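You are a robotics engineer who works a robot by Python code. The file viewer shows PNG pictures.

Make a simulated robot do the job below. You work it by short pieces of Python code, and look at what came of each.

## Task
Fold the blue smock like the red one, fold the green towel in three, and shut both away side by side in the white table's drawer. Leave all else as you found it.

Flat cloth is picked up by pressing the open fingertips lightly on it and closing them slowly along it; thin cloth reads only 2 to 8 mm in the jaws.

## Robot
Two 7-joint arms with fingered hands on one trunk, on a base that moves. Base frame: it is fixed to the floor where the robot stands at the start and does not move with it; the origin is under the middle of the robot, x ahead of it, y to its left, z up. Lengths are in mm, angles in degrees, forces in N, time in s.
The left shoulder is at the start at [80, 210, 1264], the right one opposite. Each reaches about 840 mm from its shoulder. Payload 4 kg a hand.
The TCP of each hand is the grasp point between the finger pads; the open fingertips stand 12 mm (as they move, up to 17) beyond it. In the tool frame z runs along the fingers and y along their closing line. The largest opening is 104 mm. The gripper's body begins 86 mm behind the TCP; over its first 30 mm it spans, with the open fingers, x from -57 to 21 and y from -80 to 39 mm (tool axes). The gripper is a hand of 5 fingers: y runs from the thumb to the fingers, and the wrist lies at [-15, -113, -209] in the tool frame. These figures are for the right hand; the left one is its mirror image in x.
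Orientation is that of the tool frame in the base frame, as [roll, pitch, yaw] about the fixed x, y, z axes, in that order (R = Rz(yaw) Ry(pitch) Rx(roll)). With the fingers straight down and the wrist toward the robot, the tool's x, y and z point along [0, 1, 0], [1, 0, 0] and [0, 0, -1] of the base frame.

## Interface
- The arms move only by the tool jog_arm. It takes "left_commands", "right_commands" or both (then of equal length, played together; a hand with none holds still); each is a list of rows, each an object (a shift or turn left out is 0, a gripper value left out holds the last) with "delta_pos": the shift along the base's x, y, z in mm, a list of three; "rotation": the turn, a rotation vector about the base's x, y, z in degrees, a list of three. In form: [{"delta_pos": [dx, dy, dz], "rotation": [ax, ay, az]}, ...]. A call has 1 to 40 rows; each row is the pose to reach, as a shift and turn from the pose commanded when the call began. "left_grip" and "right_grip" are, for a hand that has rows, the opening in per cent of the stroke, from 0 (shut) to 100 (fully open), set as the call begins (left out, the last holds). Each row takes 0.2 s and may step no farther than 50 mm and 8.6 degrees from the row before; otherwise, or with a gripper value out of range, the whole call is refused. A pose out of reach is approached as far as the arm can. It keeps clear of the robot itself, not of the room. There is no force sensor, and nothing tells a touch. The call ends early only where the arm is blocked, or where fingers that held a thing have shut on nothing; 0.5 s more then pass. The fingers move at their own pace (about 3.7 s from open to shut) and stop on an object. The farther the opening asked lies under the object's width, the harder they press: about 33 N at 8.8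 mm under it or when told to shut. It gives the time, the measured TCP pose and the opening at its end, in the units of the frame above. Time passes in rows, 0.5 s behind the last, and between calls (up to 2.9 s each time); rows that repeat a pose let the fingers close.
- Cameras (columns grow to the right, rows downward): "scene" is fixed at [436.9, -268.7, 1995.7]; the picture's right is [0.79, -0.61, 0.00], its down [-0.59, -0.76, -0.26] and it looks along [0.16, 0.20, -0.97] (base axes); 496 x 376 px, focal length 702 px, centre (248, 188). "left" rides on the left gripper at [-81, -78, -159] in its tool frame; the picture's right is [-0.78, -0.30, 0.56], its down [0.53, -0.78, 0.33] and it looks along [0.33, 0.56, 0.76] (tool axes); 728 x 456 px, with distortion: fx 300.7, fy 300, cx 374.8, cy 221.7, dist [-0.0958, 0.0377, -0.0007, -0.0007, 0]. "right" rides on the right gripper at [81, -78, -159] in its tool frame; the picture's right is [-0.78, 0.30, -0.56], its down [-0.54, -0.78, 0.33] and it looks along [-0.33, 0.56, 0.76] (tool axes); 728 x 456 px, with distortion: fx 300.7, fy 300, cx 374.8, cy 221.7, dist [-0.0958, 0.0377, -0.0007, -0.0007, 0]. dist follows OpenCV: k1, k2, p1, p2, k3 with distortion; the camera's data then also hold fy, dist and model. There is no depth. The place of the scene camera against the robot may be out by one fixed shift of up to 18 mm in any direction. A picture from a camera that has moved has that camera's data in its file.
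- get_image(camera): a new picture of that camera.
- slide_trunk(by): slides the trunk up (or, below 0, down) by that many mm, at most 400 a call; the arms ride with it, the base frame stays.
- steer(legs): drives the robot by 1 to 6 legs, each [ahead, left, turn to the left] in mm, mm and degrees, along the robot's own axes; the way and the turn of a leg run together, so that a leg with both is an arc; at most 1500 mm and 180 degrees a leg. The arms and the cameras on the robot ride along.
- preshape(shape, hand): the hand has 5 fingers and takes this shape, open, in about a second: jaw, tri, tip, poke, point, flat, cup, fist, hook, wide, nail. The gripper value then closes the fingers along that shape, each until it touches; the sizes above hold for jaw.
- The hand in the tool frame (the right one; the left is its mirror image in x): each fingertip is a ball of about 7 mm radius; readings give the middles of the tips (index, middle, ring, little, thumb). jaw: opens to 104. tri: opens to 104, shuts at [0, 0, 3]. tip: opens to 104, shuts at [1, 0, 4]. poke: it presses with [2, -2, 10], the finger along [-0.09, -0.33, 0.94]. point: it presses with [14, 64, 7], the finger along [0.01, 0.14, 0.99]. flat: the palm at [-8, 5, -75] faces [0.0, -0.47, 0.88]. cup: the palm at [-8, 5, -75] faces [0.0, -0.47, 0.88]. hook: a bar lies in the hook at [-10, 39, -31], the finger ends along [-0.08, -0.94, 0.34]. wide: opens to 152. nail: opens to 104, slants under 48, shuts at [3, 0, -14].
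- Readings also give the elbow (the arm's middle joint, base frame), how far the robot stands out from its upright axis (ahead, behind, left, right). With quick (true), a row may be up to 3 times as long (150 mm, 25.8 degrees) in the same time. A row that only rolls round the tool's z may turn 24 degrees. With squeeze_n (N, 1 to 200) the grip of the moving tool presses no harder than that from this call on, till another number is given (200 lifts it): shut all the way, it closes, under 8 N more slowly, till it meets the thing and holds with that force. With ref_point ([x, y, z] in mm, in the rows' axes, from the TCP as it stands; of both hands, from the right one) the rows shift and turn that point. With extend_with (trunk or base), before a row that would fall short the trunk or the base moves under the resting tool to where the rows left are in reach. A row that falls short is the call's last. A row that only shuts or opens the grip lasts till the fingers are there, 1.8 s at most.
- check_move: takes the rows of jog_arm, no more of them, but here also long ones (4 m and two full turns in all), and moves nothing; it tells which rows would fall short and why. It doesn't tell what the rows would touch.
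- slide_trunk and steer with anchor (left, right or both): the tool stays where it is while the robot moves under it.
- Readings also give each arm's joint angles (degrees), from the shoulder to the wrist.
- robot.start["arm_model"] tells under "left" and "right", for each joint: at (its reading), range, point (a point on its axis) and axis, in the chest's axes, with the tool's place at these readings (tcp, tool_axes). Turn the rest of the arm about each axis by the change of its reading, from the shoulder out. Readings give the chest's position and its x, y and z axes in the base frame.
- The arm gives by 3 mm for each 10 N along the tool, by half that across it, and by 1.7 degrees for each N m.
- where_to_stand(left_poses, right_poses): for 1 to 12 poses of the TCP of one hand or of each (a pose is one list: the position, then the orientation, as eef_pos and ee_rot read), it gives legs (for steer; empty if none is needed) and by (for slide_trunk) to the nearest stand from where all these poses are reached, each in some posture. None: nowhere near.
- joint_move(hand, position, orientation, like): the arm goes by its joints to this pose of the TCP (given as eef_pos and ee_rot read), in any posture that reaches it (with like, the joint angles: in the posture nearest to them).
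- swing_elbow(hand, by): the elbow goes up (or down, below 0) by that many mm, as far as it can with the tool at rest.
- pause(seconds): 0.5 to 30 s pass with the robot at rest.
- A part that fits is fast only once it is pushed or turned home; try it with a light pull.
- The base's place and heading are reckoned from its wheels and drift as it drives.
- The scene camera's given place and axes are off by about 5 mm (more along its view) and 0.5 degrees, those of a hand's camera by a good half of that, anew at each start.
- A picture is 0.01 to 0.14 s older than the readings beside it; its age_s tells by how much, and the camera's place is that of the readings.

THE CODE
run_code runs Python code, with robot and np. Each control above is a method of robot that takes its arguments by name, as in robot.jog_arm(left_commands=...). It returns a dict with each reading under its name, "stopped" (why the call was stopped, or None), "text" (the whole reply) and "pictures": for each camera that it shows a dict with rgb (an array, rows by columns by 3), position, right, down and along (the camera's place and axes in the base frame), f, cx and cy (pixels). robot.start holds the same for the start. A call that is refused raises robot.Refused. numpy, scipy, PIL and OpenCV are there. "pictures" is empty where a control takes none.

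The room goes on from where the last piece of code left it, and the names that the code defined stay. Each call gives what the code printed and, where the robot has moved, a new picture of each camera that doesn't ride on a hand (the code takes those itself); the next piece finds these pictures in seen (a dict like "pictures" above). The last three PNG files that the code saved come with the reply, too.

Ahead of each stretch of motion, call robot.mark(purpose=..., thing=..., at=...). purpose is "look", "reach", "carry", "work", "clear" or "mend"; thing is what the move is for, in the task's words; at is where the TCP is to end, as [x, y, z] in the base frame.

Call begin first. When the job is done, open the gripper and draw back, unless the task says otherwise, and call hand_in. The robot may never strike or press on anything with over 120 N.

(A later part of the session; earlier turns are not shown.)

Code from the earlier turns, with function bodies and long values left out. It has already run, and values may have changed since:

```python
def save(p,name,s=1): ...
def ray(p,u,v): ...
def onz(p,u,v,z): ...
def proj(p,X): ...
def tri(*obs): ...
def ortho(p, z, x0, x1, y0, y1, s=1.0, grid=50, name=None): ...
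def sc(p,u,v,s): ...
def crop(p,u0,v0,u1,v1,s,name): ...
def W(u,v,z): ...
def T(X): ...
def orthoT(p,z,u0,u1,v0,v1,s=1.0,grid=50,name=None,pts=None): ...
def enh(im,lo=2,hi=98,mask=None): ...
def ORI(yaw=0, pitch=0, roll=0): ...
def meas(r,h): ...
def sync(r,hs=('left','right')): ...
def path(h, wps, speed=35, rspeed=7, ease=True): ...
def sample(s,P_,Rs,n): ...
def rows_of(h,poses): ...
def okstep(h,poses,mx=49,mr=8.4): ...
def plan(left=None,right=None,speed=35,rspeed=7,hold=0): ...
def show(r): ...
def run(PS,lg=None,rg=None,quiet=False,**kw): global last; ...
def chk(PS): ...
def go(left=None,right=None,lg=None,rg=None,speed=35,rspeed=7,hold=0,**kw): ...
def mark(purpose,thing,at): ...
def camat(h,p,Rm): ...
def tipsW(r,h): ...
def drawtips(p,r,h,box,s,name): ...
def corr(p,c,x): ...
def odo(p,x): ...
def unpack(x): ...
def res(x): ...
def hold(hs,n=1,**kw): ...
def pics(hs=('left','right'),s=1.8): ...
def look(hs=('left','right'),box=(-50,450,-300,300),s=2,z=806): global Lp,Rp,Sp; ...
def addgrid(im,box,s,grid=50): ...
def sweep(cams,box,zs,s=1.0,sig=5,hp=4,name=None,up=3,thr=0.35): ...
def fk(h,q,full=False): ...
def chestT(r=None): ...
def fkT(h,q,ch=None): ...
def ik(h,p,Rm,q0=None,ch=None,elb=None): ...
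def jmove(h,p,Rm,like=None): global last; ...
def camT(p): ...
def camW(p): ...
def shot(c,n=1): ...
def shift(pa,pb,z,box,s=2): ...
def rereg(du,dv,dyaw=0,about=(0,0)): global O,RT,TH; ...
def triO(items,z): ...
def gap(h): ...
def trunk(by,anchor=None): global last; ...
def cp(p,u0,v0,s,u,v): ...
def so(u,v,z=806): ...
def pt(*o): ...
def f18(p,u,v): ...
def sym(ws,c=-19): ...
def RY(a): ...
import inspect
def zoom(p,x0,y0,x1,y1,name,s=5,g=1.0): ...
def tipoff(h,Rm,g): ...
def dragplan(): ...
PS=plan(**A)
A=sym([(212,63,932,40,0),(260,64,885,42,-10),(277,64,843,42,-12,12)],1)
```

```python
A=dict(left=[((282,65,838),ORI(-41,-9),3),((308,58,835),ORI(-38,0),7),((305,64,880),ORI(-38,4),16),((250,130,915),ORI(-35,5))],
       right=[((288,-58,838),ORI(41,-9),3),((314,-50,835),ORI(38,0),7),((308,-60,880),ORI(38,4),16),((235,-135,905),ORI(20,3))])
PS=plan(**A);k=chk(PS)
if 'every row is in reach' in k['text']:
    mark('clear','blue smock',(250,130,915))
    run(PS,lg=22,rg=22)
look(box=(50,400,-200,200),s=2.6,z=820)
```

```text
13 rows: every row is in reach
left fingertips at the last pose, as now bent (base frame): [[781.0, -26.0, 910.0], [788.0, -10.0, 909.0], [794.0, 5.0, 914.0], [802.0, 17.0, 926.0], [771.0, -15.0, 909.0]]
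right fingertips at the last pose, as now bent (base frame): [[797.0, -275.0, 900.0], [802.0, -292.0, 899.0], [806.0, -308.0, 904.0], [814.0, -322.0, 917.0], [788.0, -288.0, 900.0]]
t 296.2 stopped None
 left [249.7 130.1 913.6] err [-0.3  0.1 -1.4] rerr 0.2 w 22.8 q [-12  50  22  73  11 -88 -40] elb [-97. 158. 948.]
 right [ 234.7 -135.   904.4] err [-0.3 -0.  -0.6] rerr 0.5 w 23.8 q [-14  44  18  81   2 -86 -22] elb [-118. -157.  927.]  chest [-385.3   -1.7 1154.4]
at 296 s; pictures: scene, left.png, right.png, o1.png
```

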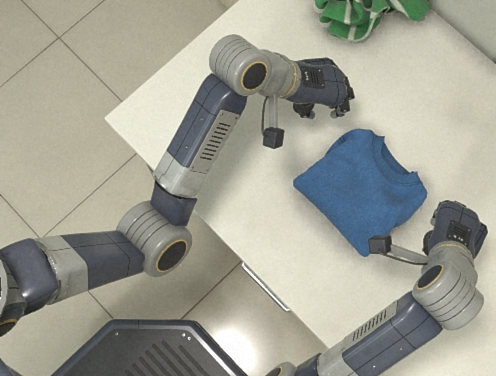

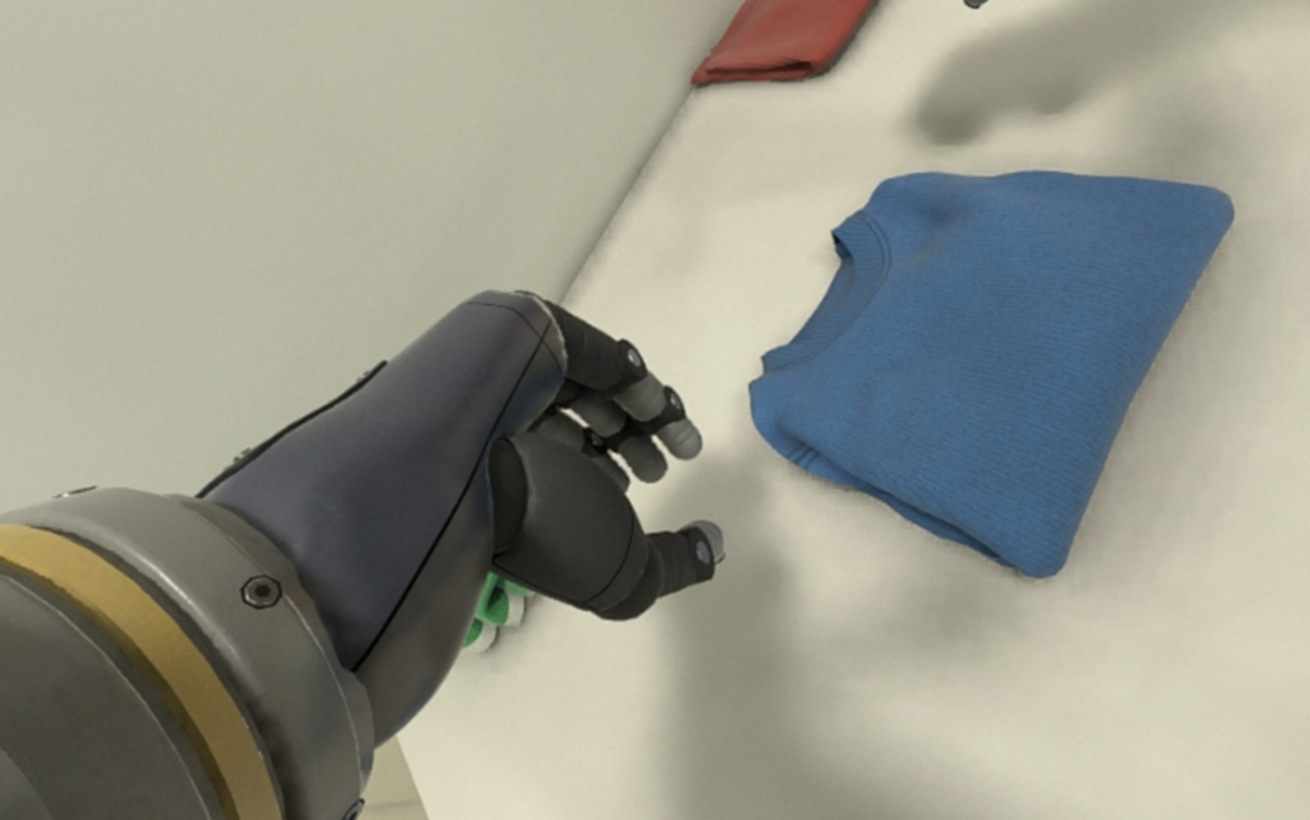

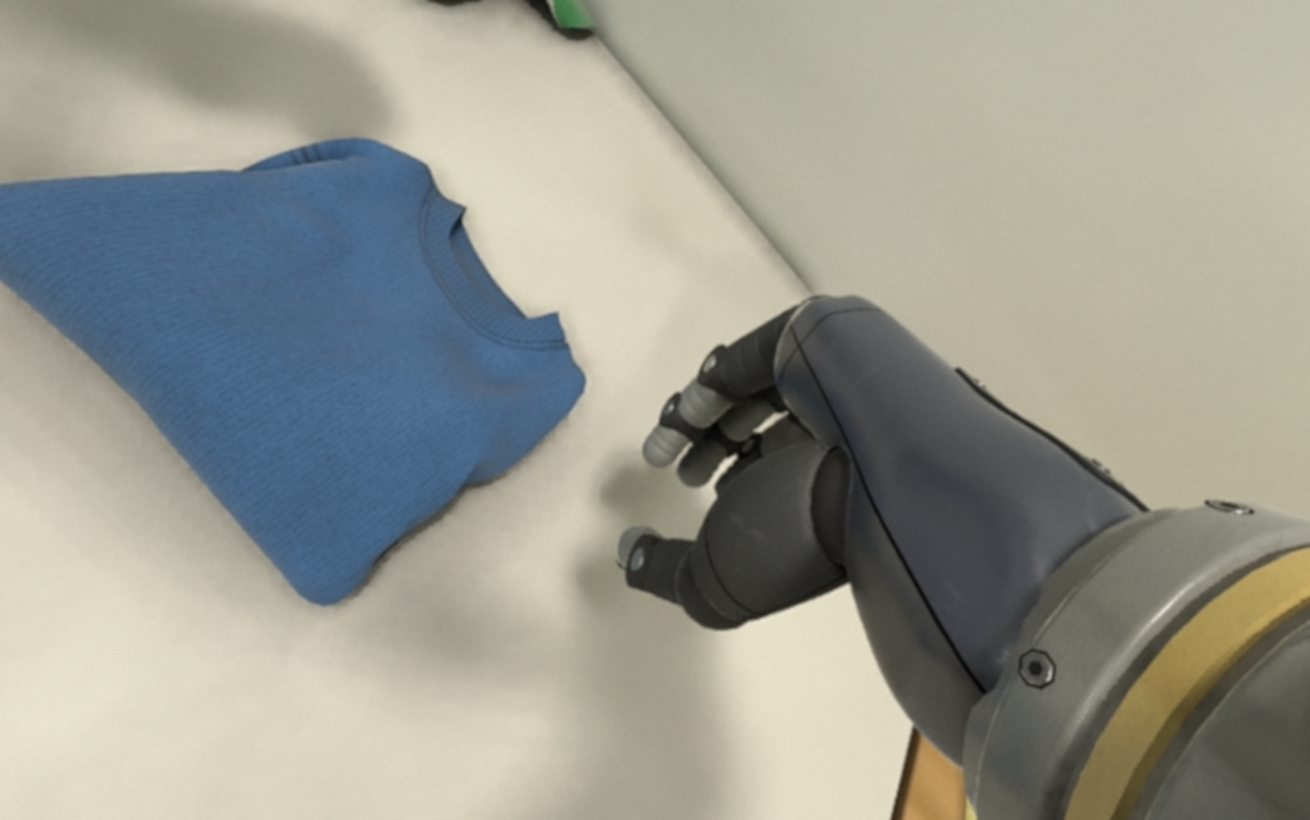

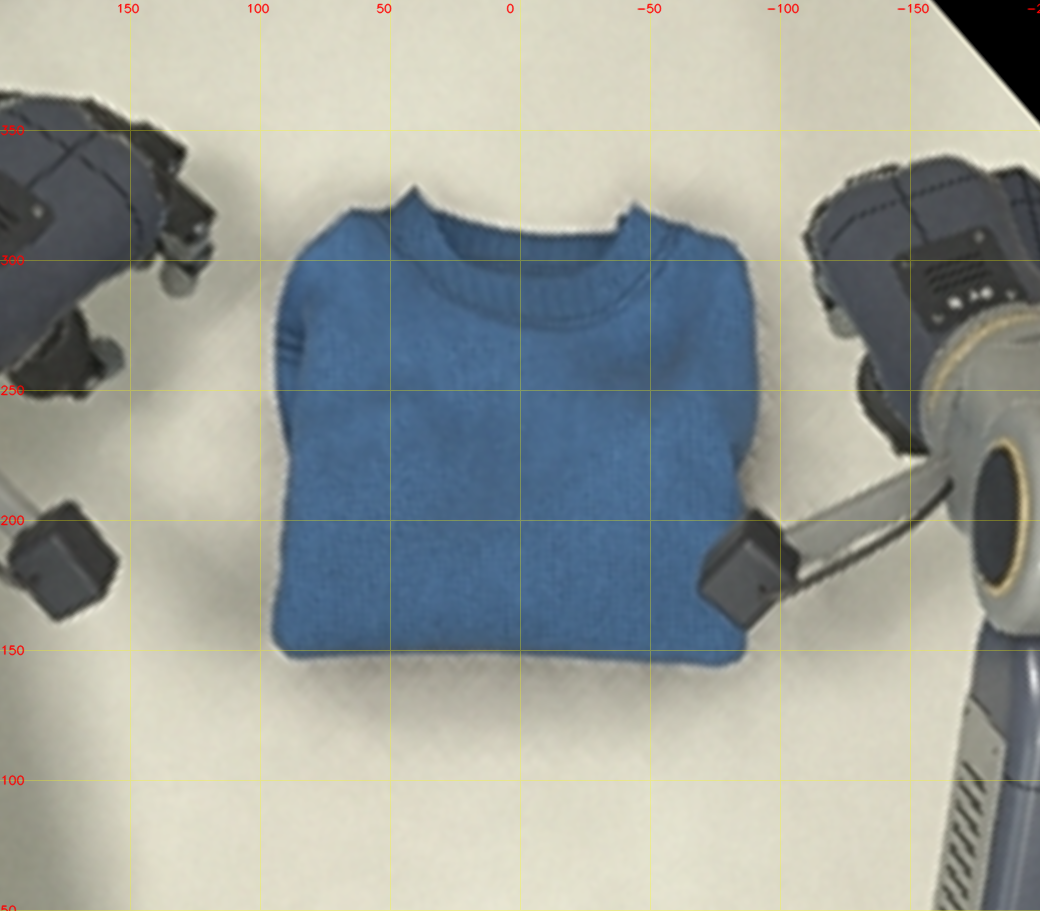

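```python
Lp=shot('left',4);Rp=shot('right',4);Sp=shot('scene',6)
Z,C=sweep([Lp,Rp],(120,350,-120,120),np.arange(800,860,0.8),sig=5,name='h.png',thr=0.25)
R1=ORI(0,0)
PS=plan(right=[((228,-62,885),ORI(4,0),35),((222,-48,858),R1,20),((222,-48,826),R1,9),((205,-130,826),R1,22),((150,-290,826),R1,28),((125,-350,826),R1,20)])
k=chk(PS)
```

```text
21 rows: every row is in reach
right fingertips at the last pose, as now bent (base frame): [[725.0, -502.0, 822.0], [728.0, -518.0, 822.0], [729.0, -535.0, 826.0], [733.0, -550.0, 838.0], [689.0, -511.0, 823.0]]
at 296 s; pictures: scene, h.png
```

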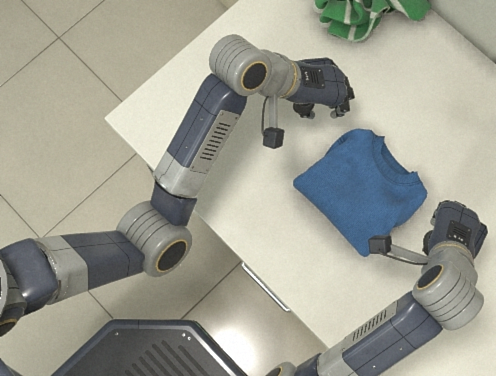

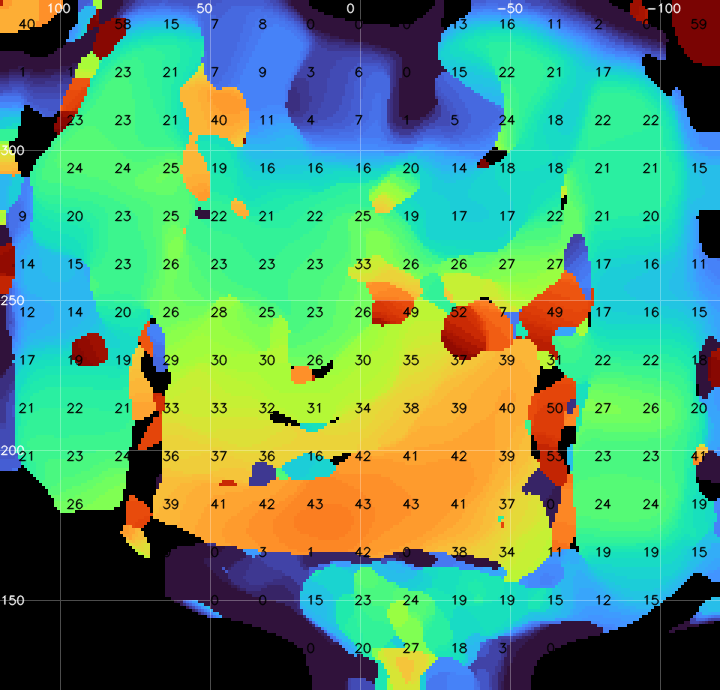

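```python
mark('reach','blue smock',(228,-12,760))
r=robot.preshape(shape='flat',hand='right');last=r;show(r)
print(np.round(r['right_fingertips'],0),r['right_width'])
Rf=ORI(0,28);print((np.array(r['right_fingertips'])@Rf.T).round(0))
PS=plan(right=[((225,-25,835),ORI(3,26),40)],left=[((300,190,935),ORI(-35,5))]);k=chk(PS)
```

```text
t 297.1 stopped None
 left [249.9 130.5 913.4] err [-0.1  0.5 -1.6] rerr 0.1 w 22.8 q [-12  50  22  73  11 -88 -40] elb [-96. 158. 949.]
 right [ 235.8 -134.9  904.6] err [ 0.8  0.1 -0.4] rerr 0.1 w 96.0 q [-14  45  18  81   2 -86 -22] elb [-117. -157.  928.]  chest [-384.5   -1.8 1154.3]
[[ 12.  94. -22.]
 [-12.  98. -13.]
 [-33.  95. -21.]
 [-54.  72. -32.]
 [ 44.  55. -45.]] 96.0
[[ 73.  12.  64.]
 [ 81. -12.  58.]
 [ 74. -33.  63.]
 [ 48. -54.  62.]
 [ 27.  44.  66.]]
5 rows: every row is in reach
left fingertips at the last pose, as now bent (base frame): [[838.0, 32.0, 931.0], [845.0, 47.0, 931.0], [854.0, 61.0, 935.0], [862.0, 73.0, 948.0], [807.0, 56.0, 929.0]]
right fingertips at the last pose, as now bent (base frame): [[845.0, -153.0, 896.0], [856.0, -173.0, 890.0], [853.0, -196.0, 896.0], [831.0, -222.0, 895.0], [794.0, -127.0, 900.0]]
at 297 s; pictures: scene
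```

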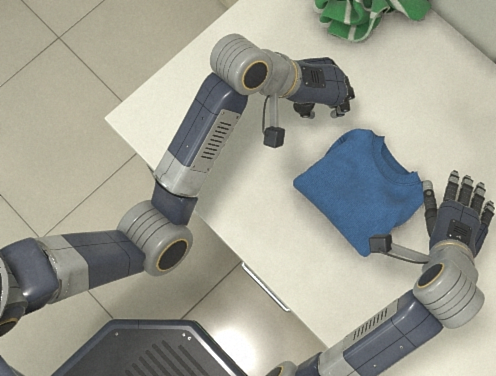

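```python
Rf=ORI(0,32)
PS=plan(right=[((207,-25,835),ORI(2,30),40),((205,-15,790),Rf,20),((205,-15,761),Rf,10)],left=[((290,175,935),ORI(-30,5)),((305,195,945),ORI(-25,5)),((310,200,948),ORI(-22,5))]);k=chk(PS)
if 'every row is in reach' in k['text']:
    mark('reach','blue smock',(205,-15,761))
    run(PS)
    look(box=(0,400,-220,220),s=2.2,z=820)
```

```text
10 rows: every row is in reach
left fingertips at the last pose, as now bent (base frame): [[850.0, 46.0, 944.0], [854.0, 63.0, 944.0], [859.0, 78.0, 948.0], [864.0, 92.0, 961.0], [814.0, 63.0, 942.0]]
right fingertips at the last pose, as now bent (base frame): [[818.0, -150.0, 829.0], [829.0, -171.0, 824.0], [824.0, -193.0, 829.0], [801.0, -218.0, 826.0], [769.0, -122.0, 829.0]]
t 300.2 stopped None
 left [309.9 199.8 947.3] err [-0.1 -0.2 -0.7] rerr 0.1 w 22.8 q [ -4  61  21  59   4 -82 -34] elb [-56. 184. 994.]
 right [205.7 -14.7 760.8] err [ 0.7  0.3 -0.2] rerr 0.3 w 96.0 q [-42  14  15  76 -54 -34  56] elb [-270. -170.  859.]  chest [-385.3   -1.3 1154.3]
at 301 s; pictures: scene, left.png, right.png, o1.png
```

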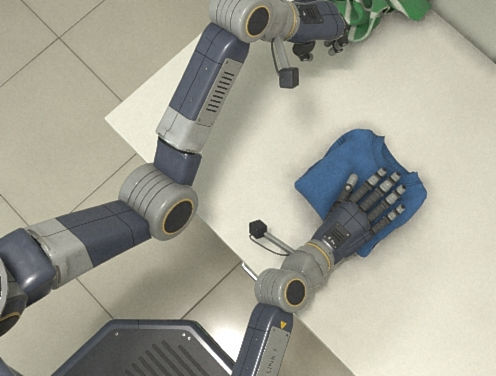

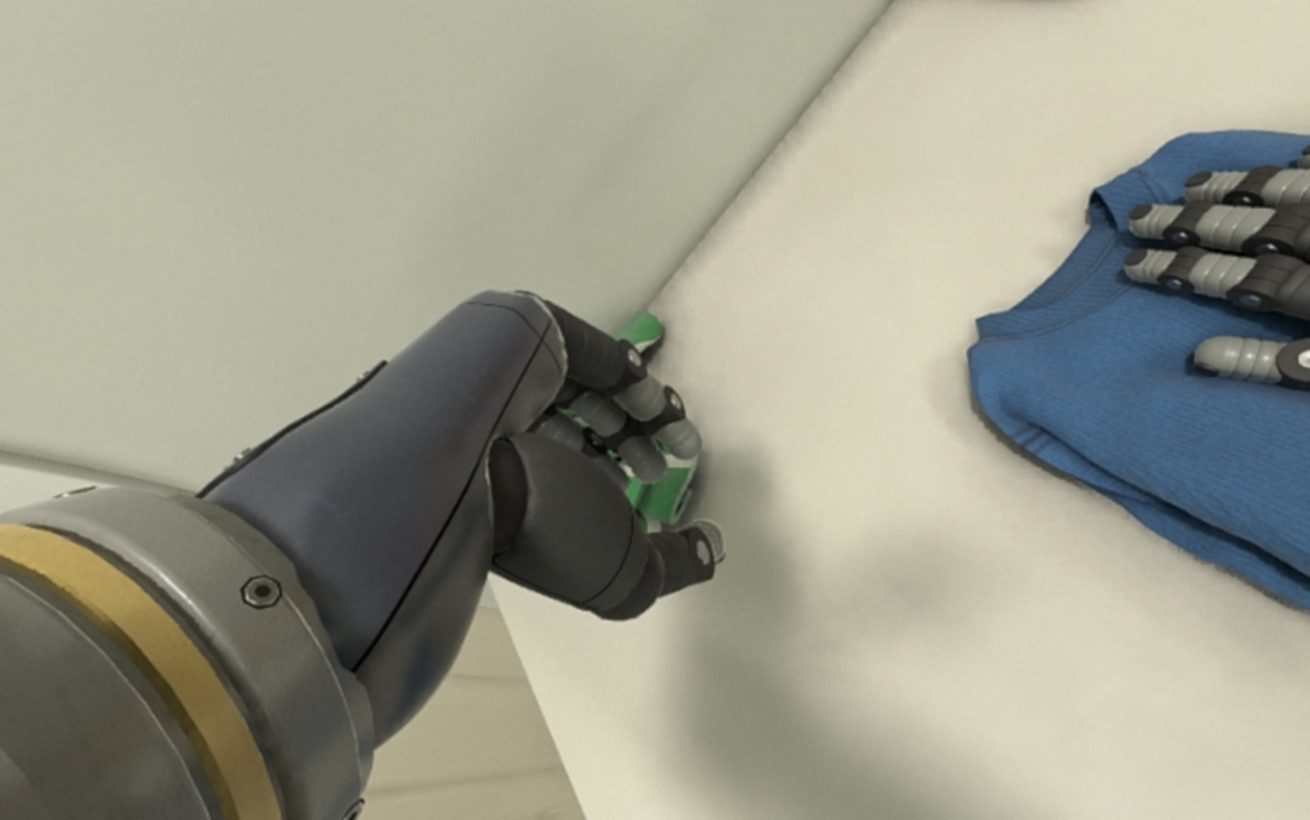

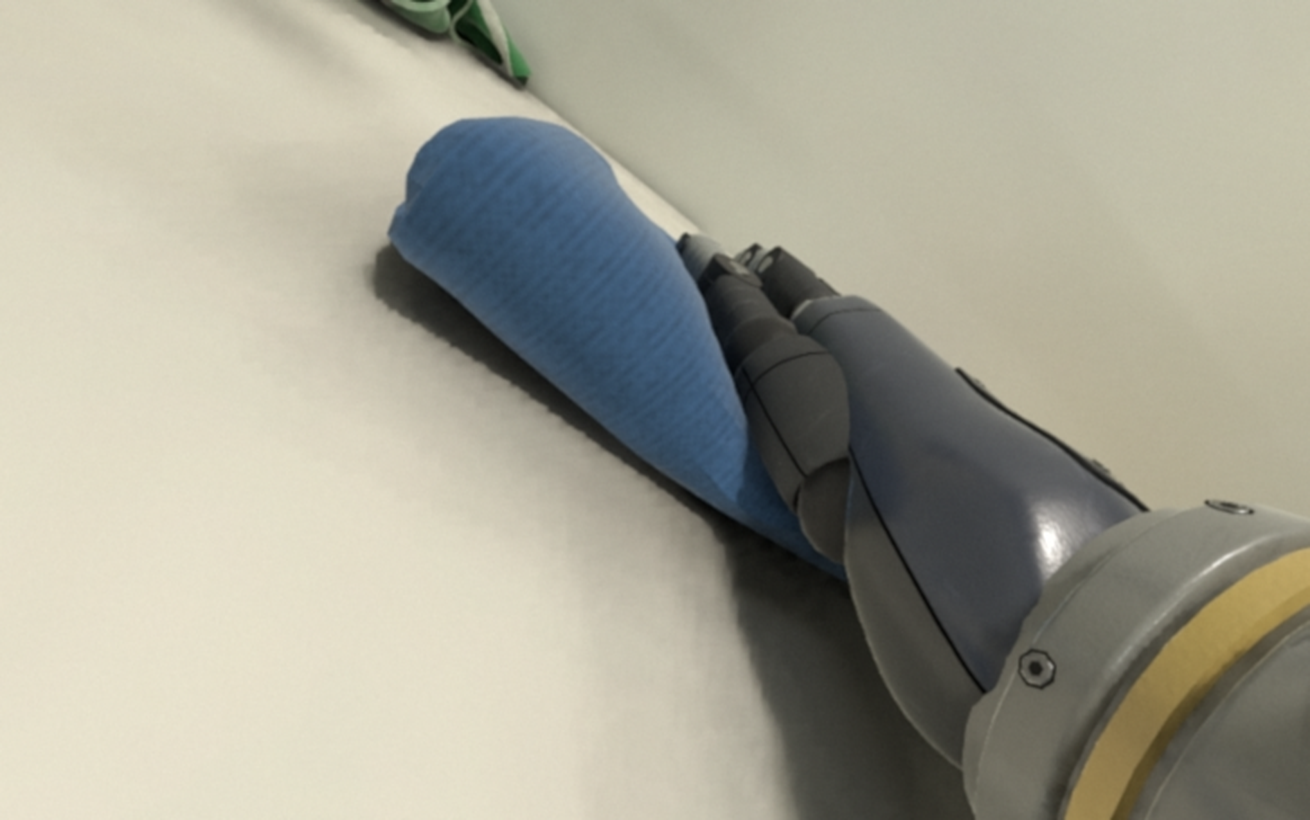

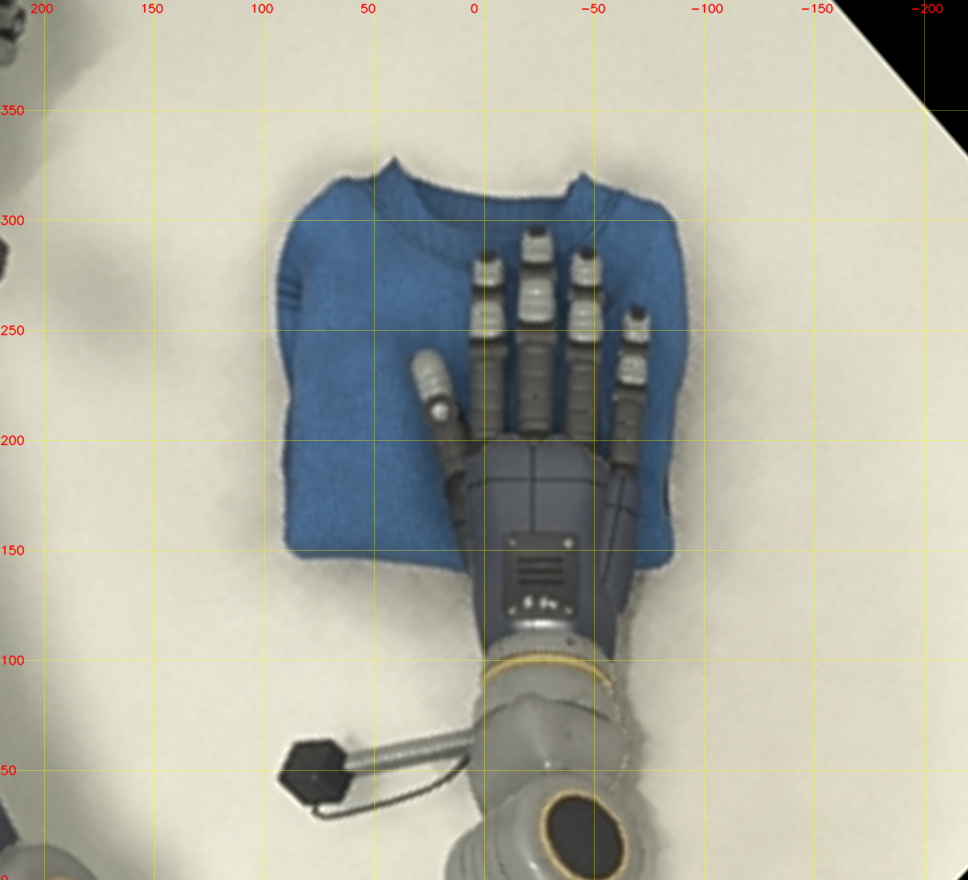

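```python
PS=plan(right=[((205,-15,757),None,5),((180,-80,757),None,14)]);k=chk(plan(right=[((205,-15,757),None,5),((180,-80,757),None,14),((85,-315,757),None,28)]))
if 'every row is in reach' in k['text']:
    mark('carry','blue smock',(85,-315,757))
    run(PS)
    look(hs=('left',),box=(0,400,-220,220),s=2.2,z=820)
```

```text
15 rows: every row is in reach
right fingertips at the last pose, as now bent (base frame): [[731.0, -461.0, 829.0], [744.0, -480.0, 829.0], [737.0, -503.0, 829.0], [715.0, -529.0, 828.0], [683.0, -439.0, 827.0]]
t 302.4 stopped None
 left [309.7 199.5 947.6] err [-0.3 -0.5 -0.4] rerr 0.1 w 22.8 q [ -4  61  21  59   4 -82 -34] elb [-56. 184. 995.]
 right [179.8 -78.9 758. ] err [-0.2  1.1  1. ] rerr 0.5 w 96.0 q [-38   4  16  86 -44 -30  47] elb [-307. -205.  854.]  chest [-385.7   -1.6 1154.4]
at 302 s; pictures: scene, left.png, o1.png
```

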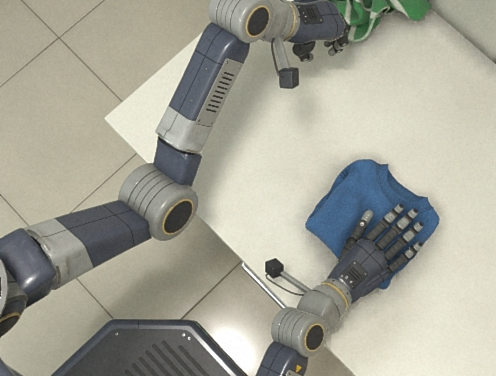

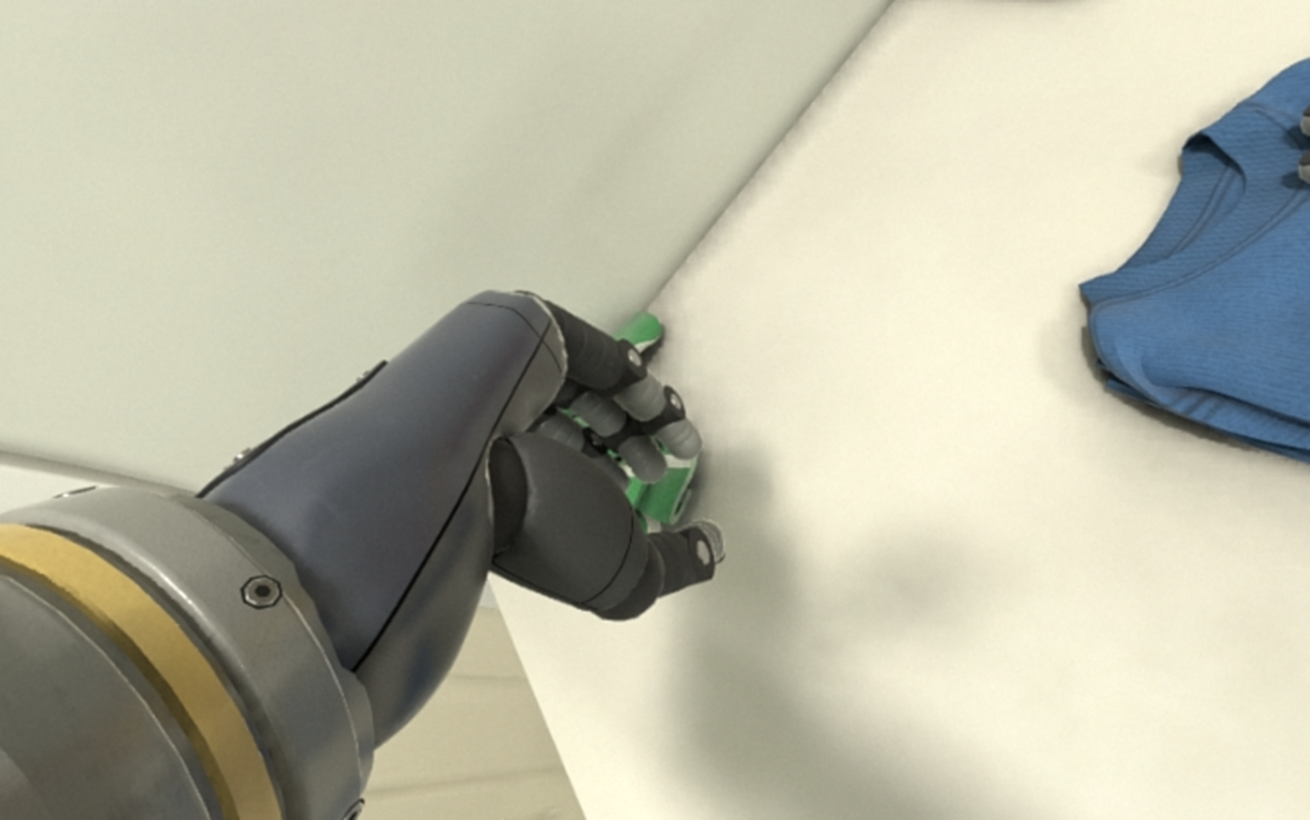

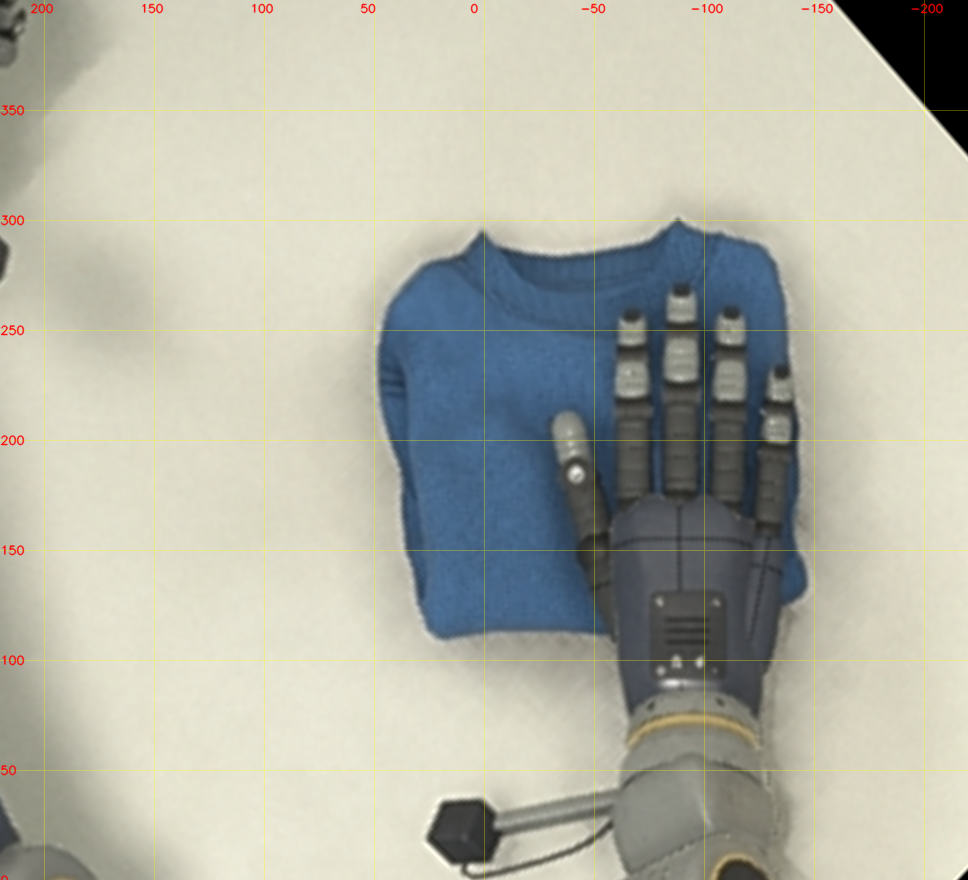

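```python
PS=plan(right=[((176,-88,757.5),ORI(-1,29.5),8),((130,-210,757.5),ORI(-4,29.5),24),((95,-322,757.5),ORI(-7,29.5),22)]);k=chk(PS)
if 'every row is in reach' in k['text']:
    mark('carry','blue smock',(95,-322,757))
    run(PS)
    mark('clear','blue smock',(140,-230,900))
    PS=plan(right=[((95,-322,800),ORI(-7,28),16),((120,-270,880),ORI(10,20),35),((170,-190,935),ORI(28,10),35)]);k=chk(PS)
    if 'every row is in reach' in k['text']: run(PS)
    look(box=(-50,400,-450,50),s=2,z=820)
```

```text
12 rows: every row is in reach
right fingertips at the last pose, as now bent (base frame): [[746.0, -475.0, 827.0], [757.0, -496.0, 826.0], [748.0, -518.0, 827.0], [722.0, -541.0, 826.0], [701.0, -444.0, 826.0]]
t 305.2 stopped None
 left [309.7 198.8 947.5] err [-0.3 -1.2 -0.5] rerr 0.1 w 22.8 q [ -4  61  21  59   4 -82 -34] elb [-56. 184. 995.]
 right [  95.2 -322.5  757.6] err [ 0.2 -0.5  0.1] rerr 0.5 w 96.0 q [-45 -23  52 101  14 -21   4] elb [-408. -290.  882.]  chest [-385.8   -2.3 1154.5]
9 rows: every row is in reach
right fingertips at the last pose, as now bent (base frame): [[804.0, -286.0, 976.0], [824.0, -297.0, 972.0], [830.0, -320.0, 976.0], [823.0, -353.0, 984.0], [751.0, -285.0, 991.0]]
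t 309.2 stopped None
 left [309.4 199.  947.7] err [-0.6 -1.  -0.3] rerr 0.1 w 22.8 q [ -4  61  21  59   4 -82 -34] elb [-56. 184. 994.]
 right [ 170.2 -190.4  935.1] err [ 0.2 -0.4  0.1] rerr 0.2 w 96.0 q [  3  36  10  99  23 -96 -30] elb [-148. -215.  899.]  chest [-385.    -2.  1153.9]
at 309 s; pictures: scene, left.png, right.png, o1.png
```

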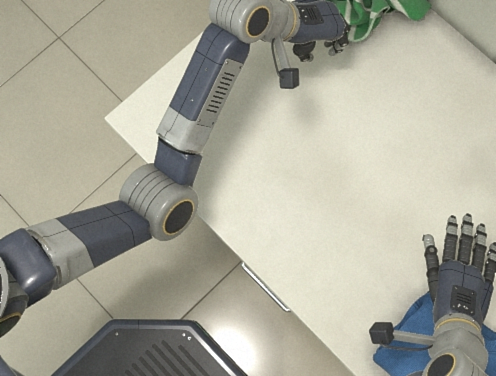

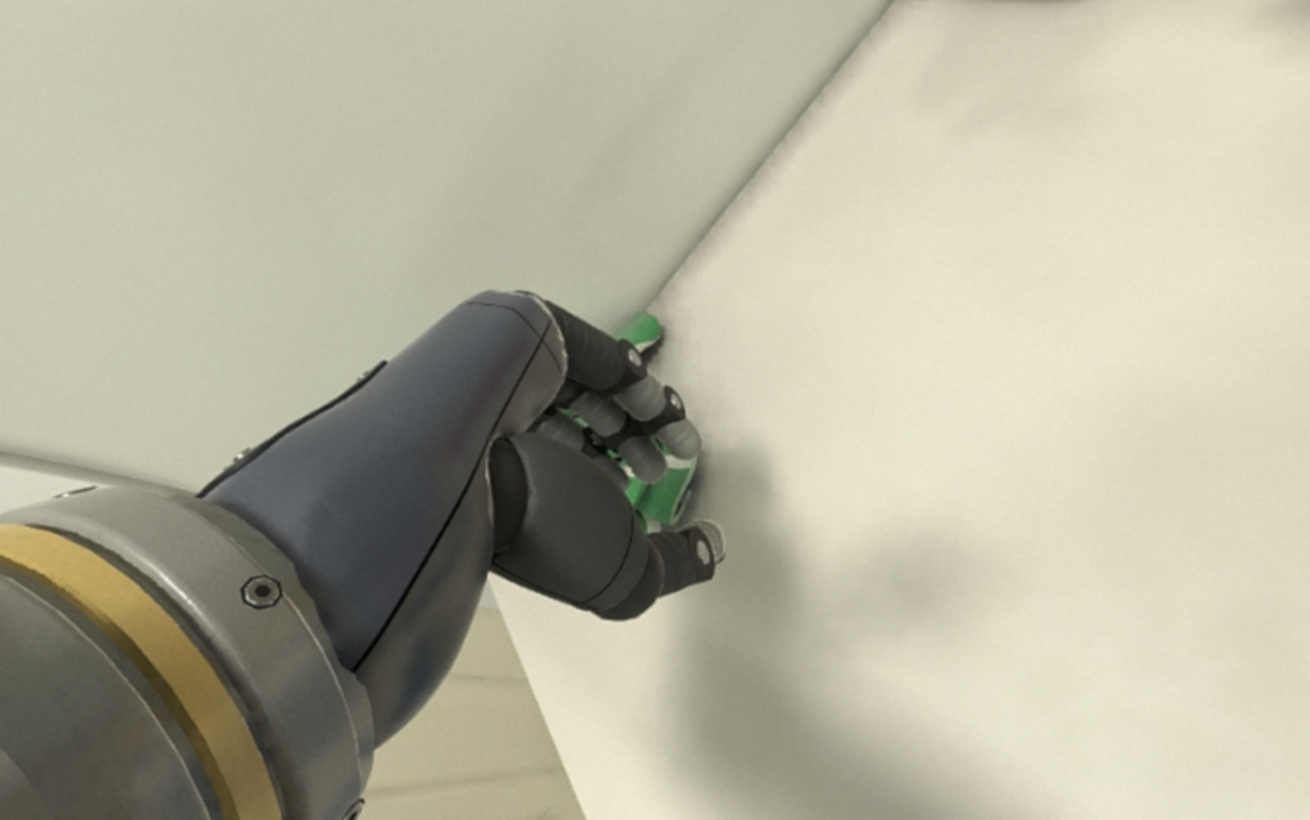

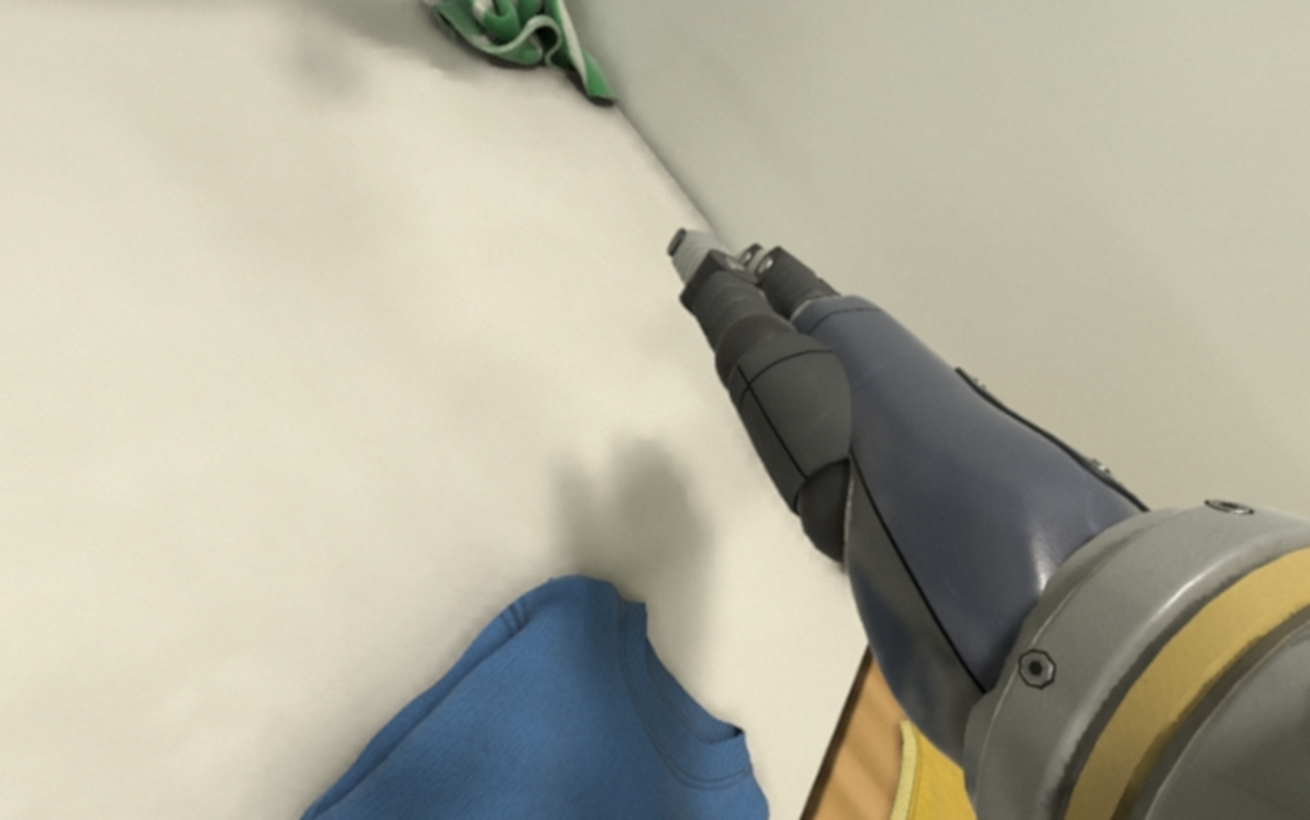

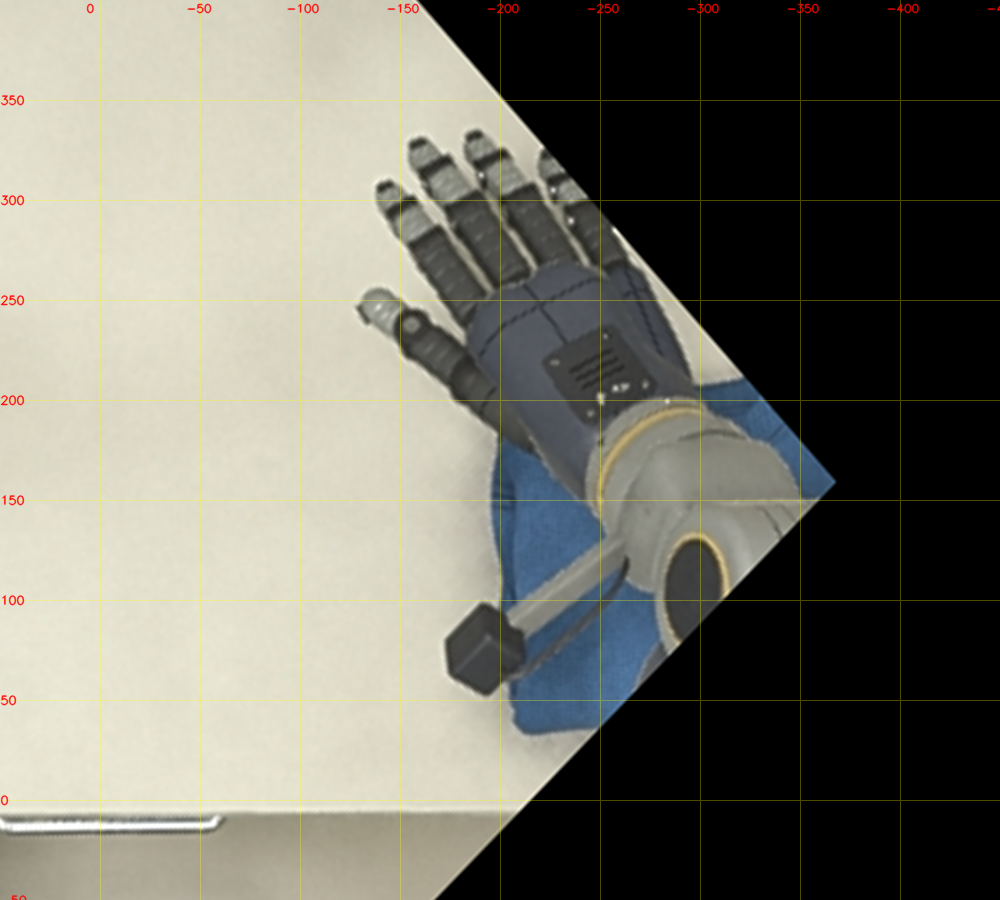

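```python
print(last['text'][-900:])
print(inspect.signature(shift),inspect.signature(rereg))
Sp=shot('scene',8);Rp=shot('right',4)
zoom(Sp,300,0,450,70,'a.png',8,0.8)
orthoT(Rp,815,0,300,-420,-120,3,name='b.png')
```

```text
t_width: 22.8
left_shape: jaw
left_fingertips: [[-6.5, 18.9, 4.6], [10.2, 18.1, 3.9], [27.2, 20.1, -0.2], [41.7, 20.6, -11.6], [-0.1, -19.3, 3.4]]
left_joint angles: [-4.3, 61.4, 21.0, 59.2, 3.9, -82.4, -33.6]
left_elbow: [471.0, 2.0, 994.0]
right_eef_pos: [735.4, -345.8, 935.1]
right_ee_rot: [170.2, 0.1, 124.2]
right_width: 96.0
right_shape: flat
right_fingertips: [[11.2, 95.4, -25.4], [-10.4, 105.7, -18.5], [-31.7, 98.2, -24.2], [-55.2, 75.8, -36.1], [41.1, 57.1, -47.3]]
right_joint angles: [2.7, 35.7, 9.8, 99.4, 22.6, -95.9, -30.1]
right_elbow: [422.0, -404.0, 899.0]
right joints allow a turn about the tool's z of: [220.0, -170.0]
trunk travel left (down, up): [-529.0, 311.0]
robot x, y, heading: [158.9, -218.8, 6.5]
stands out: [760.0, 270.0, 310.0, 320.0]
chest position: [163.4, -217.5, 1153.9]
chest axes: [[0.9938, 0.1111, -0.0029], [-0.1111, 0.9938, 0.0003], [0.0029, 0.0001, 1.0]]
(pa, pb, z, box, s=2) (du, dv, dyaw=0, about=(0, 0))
at 309 s; pictures: a.png, b.png
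```

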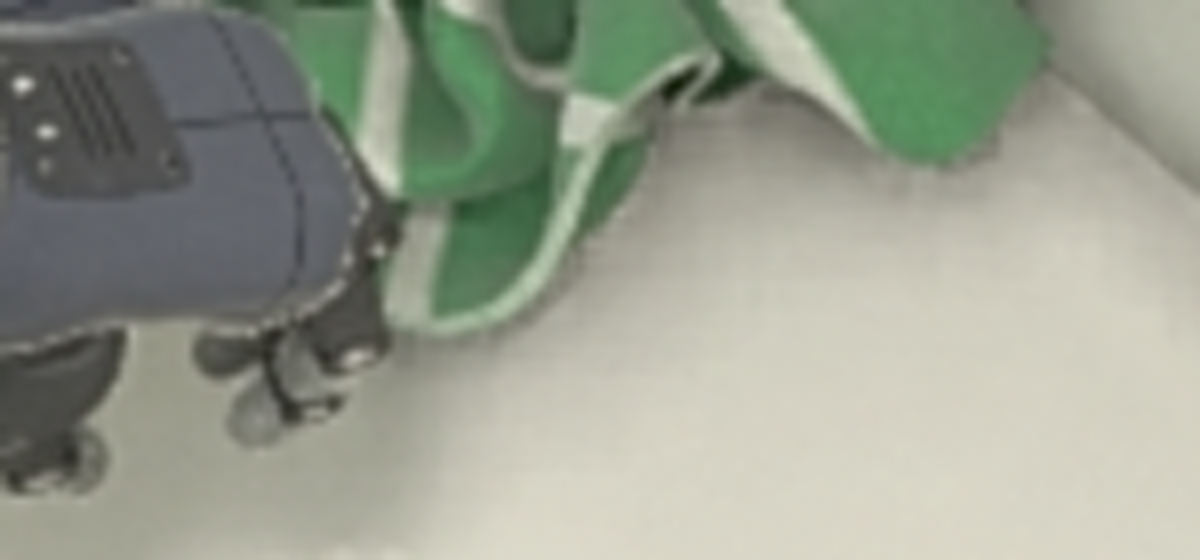

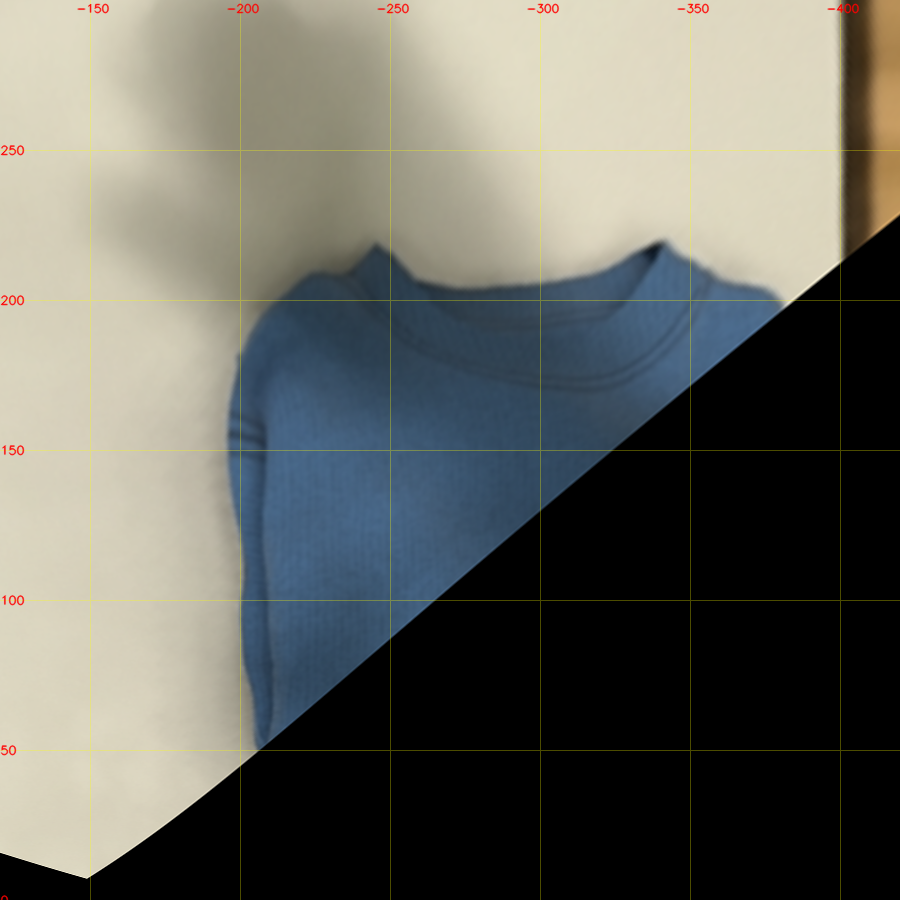

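```python
mark('reach','green towel',(400,330,950))
r=robot.preshape(shape='jaw',hand='right');last=r
r=robot.steer(legs=[[78,105,0]]);last=r;sync(r);show(r)
print(r['text'][-330:])
PS=plan(left=[((385,405,975),ORI(-35,8))],right=[((400,110,965),ORI(35,10))],speed=42);k=chk(PS)
if 'every row is in reach' in k['text']: run(PS,lg=35,rg=35)
look(box=(250,620,0,450),s=2,z=820)
```

```text
t 312.1 stopped None
 left [387.6 303.4 947.4] err [0. 0. 0.] rerr 0.0 w 22.8 q [ -4  61  21  59   4 -82 -34] elb [ 22. 287. 994.]
 right [248.3 -86.4 935. ] err [0. 0. 0.] rerr 0.0 w 103.8 q [  3  36  10 100  23 -96 -30] elb [ -70. -111.  899.]  chest [-307.   101.7 1153.9]
 35.7, 9.9, 99.5, 22.7, -95.7, -30.1]
right_elbow: [488.0, -292.0, 899.0]
trunk travel left (down, up): [-529.0, 311.0]
robot x, y, heading: [225.3, -108.2, 6.6]
stands out: [760.0, 270.0, 310.0, 320.0]
chest position: [229.9, -106.1, 1153.9]
chest axes: [[0.9937, 0.112, -0.0031], [-0.112, 0.9937, 0.0001], [0.0031, 0.0002, 1.0]]
6 rows: every row is in reach
left fingertips at the last pose, as now bent (base frame): [[900.0, 255.0, 973.0], [907.0, 271.0, 973.0], [915.0, 284.0, 977.0], [923.0, 297.0, 990.0], [869.0, 279.0, 969.0]]
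right fingertips at the last pose, as now bent (base frame): [[972.0, 20.0, 973.0], [983.0, 8.0, 972.0], [994.0, -6.0, 976.0], [998.0, -22.0, 992.0], [887.0, -61.0, 953.0]]
t 313.9 stopped None
 left [384.7 405.6 975.2] err [-0.3  0.6  0.2] rerr 0.3 w 36.0 q [ 11  71  24  45  16 -89 -57] elb [  41.  359. 1038.]
 right [399.7 110.8 964.7] err [-0.3  0.8 -0.3] rerr 0.2 w 36.4 q [-14  65   1  50  16 -71 -21] elb [  26.  -44. 1009.]  chest [-306.4  102.2 1153.9]
at 314 s; pictures: scene, left.png, right.png, o1.png
```

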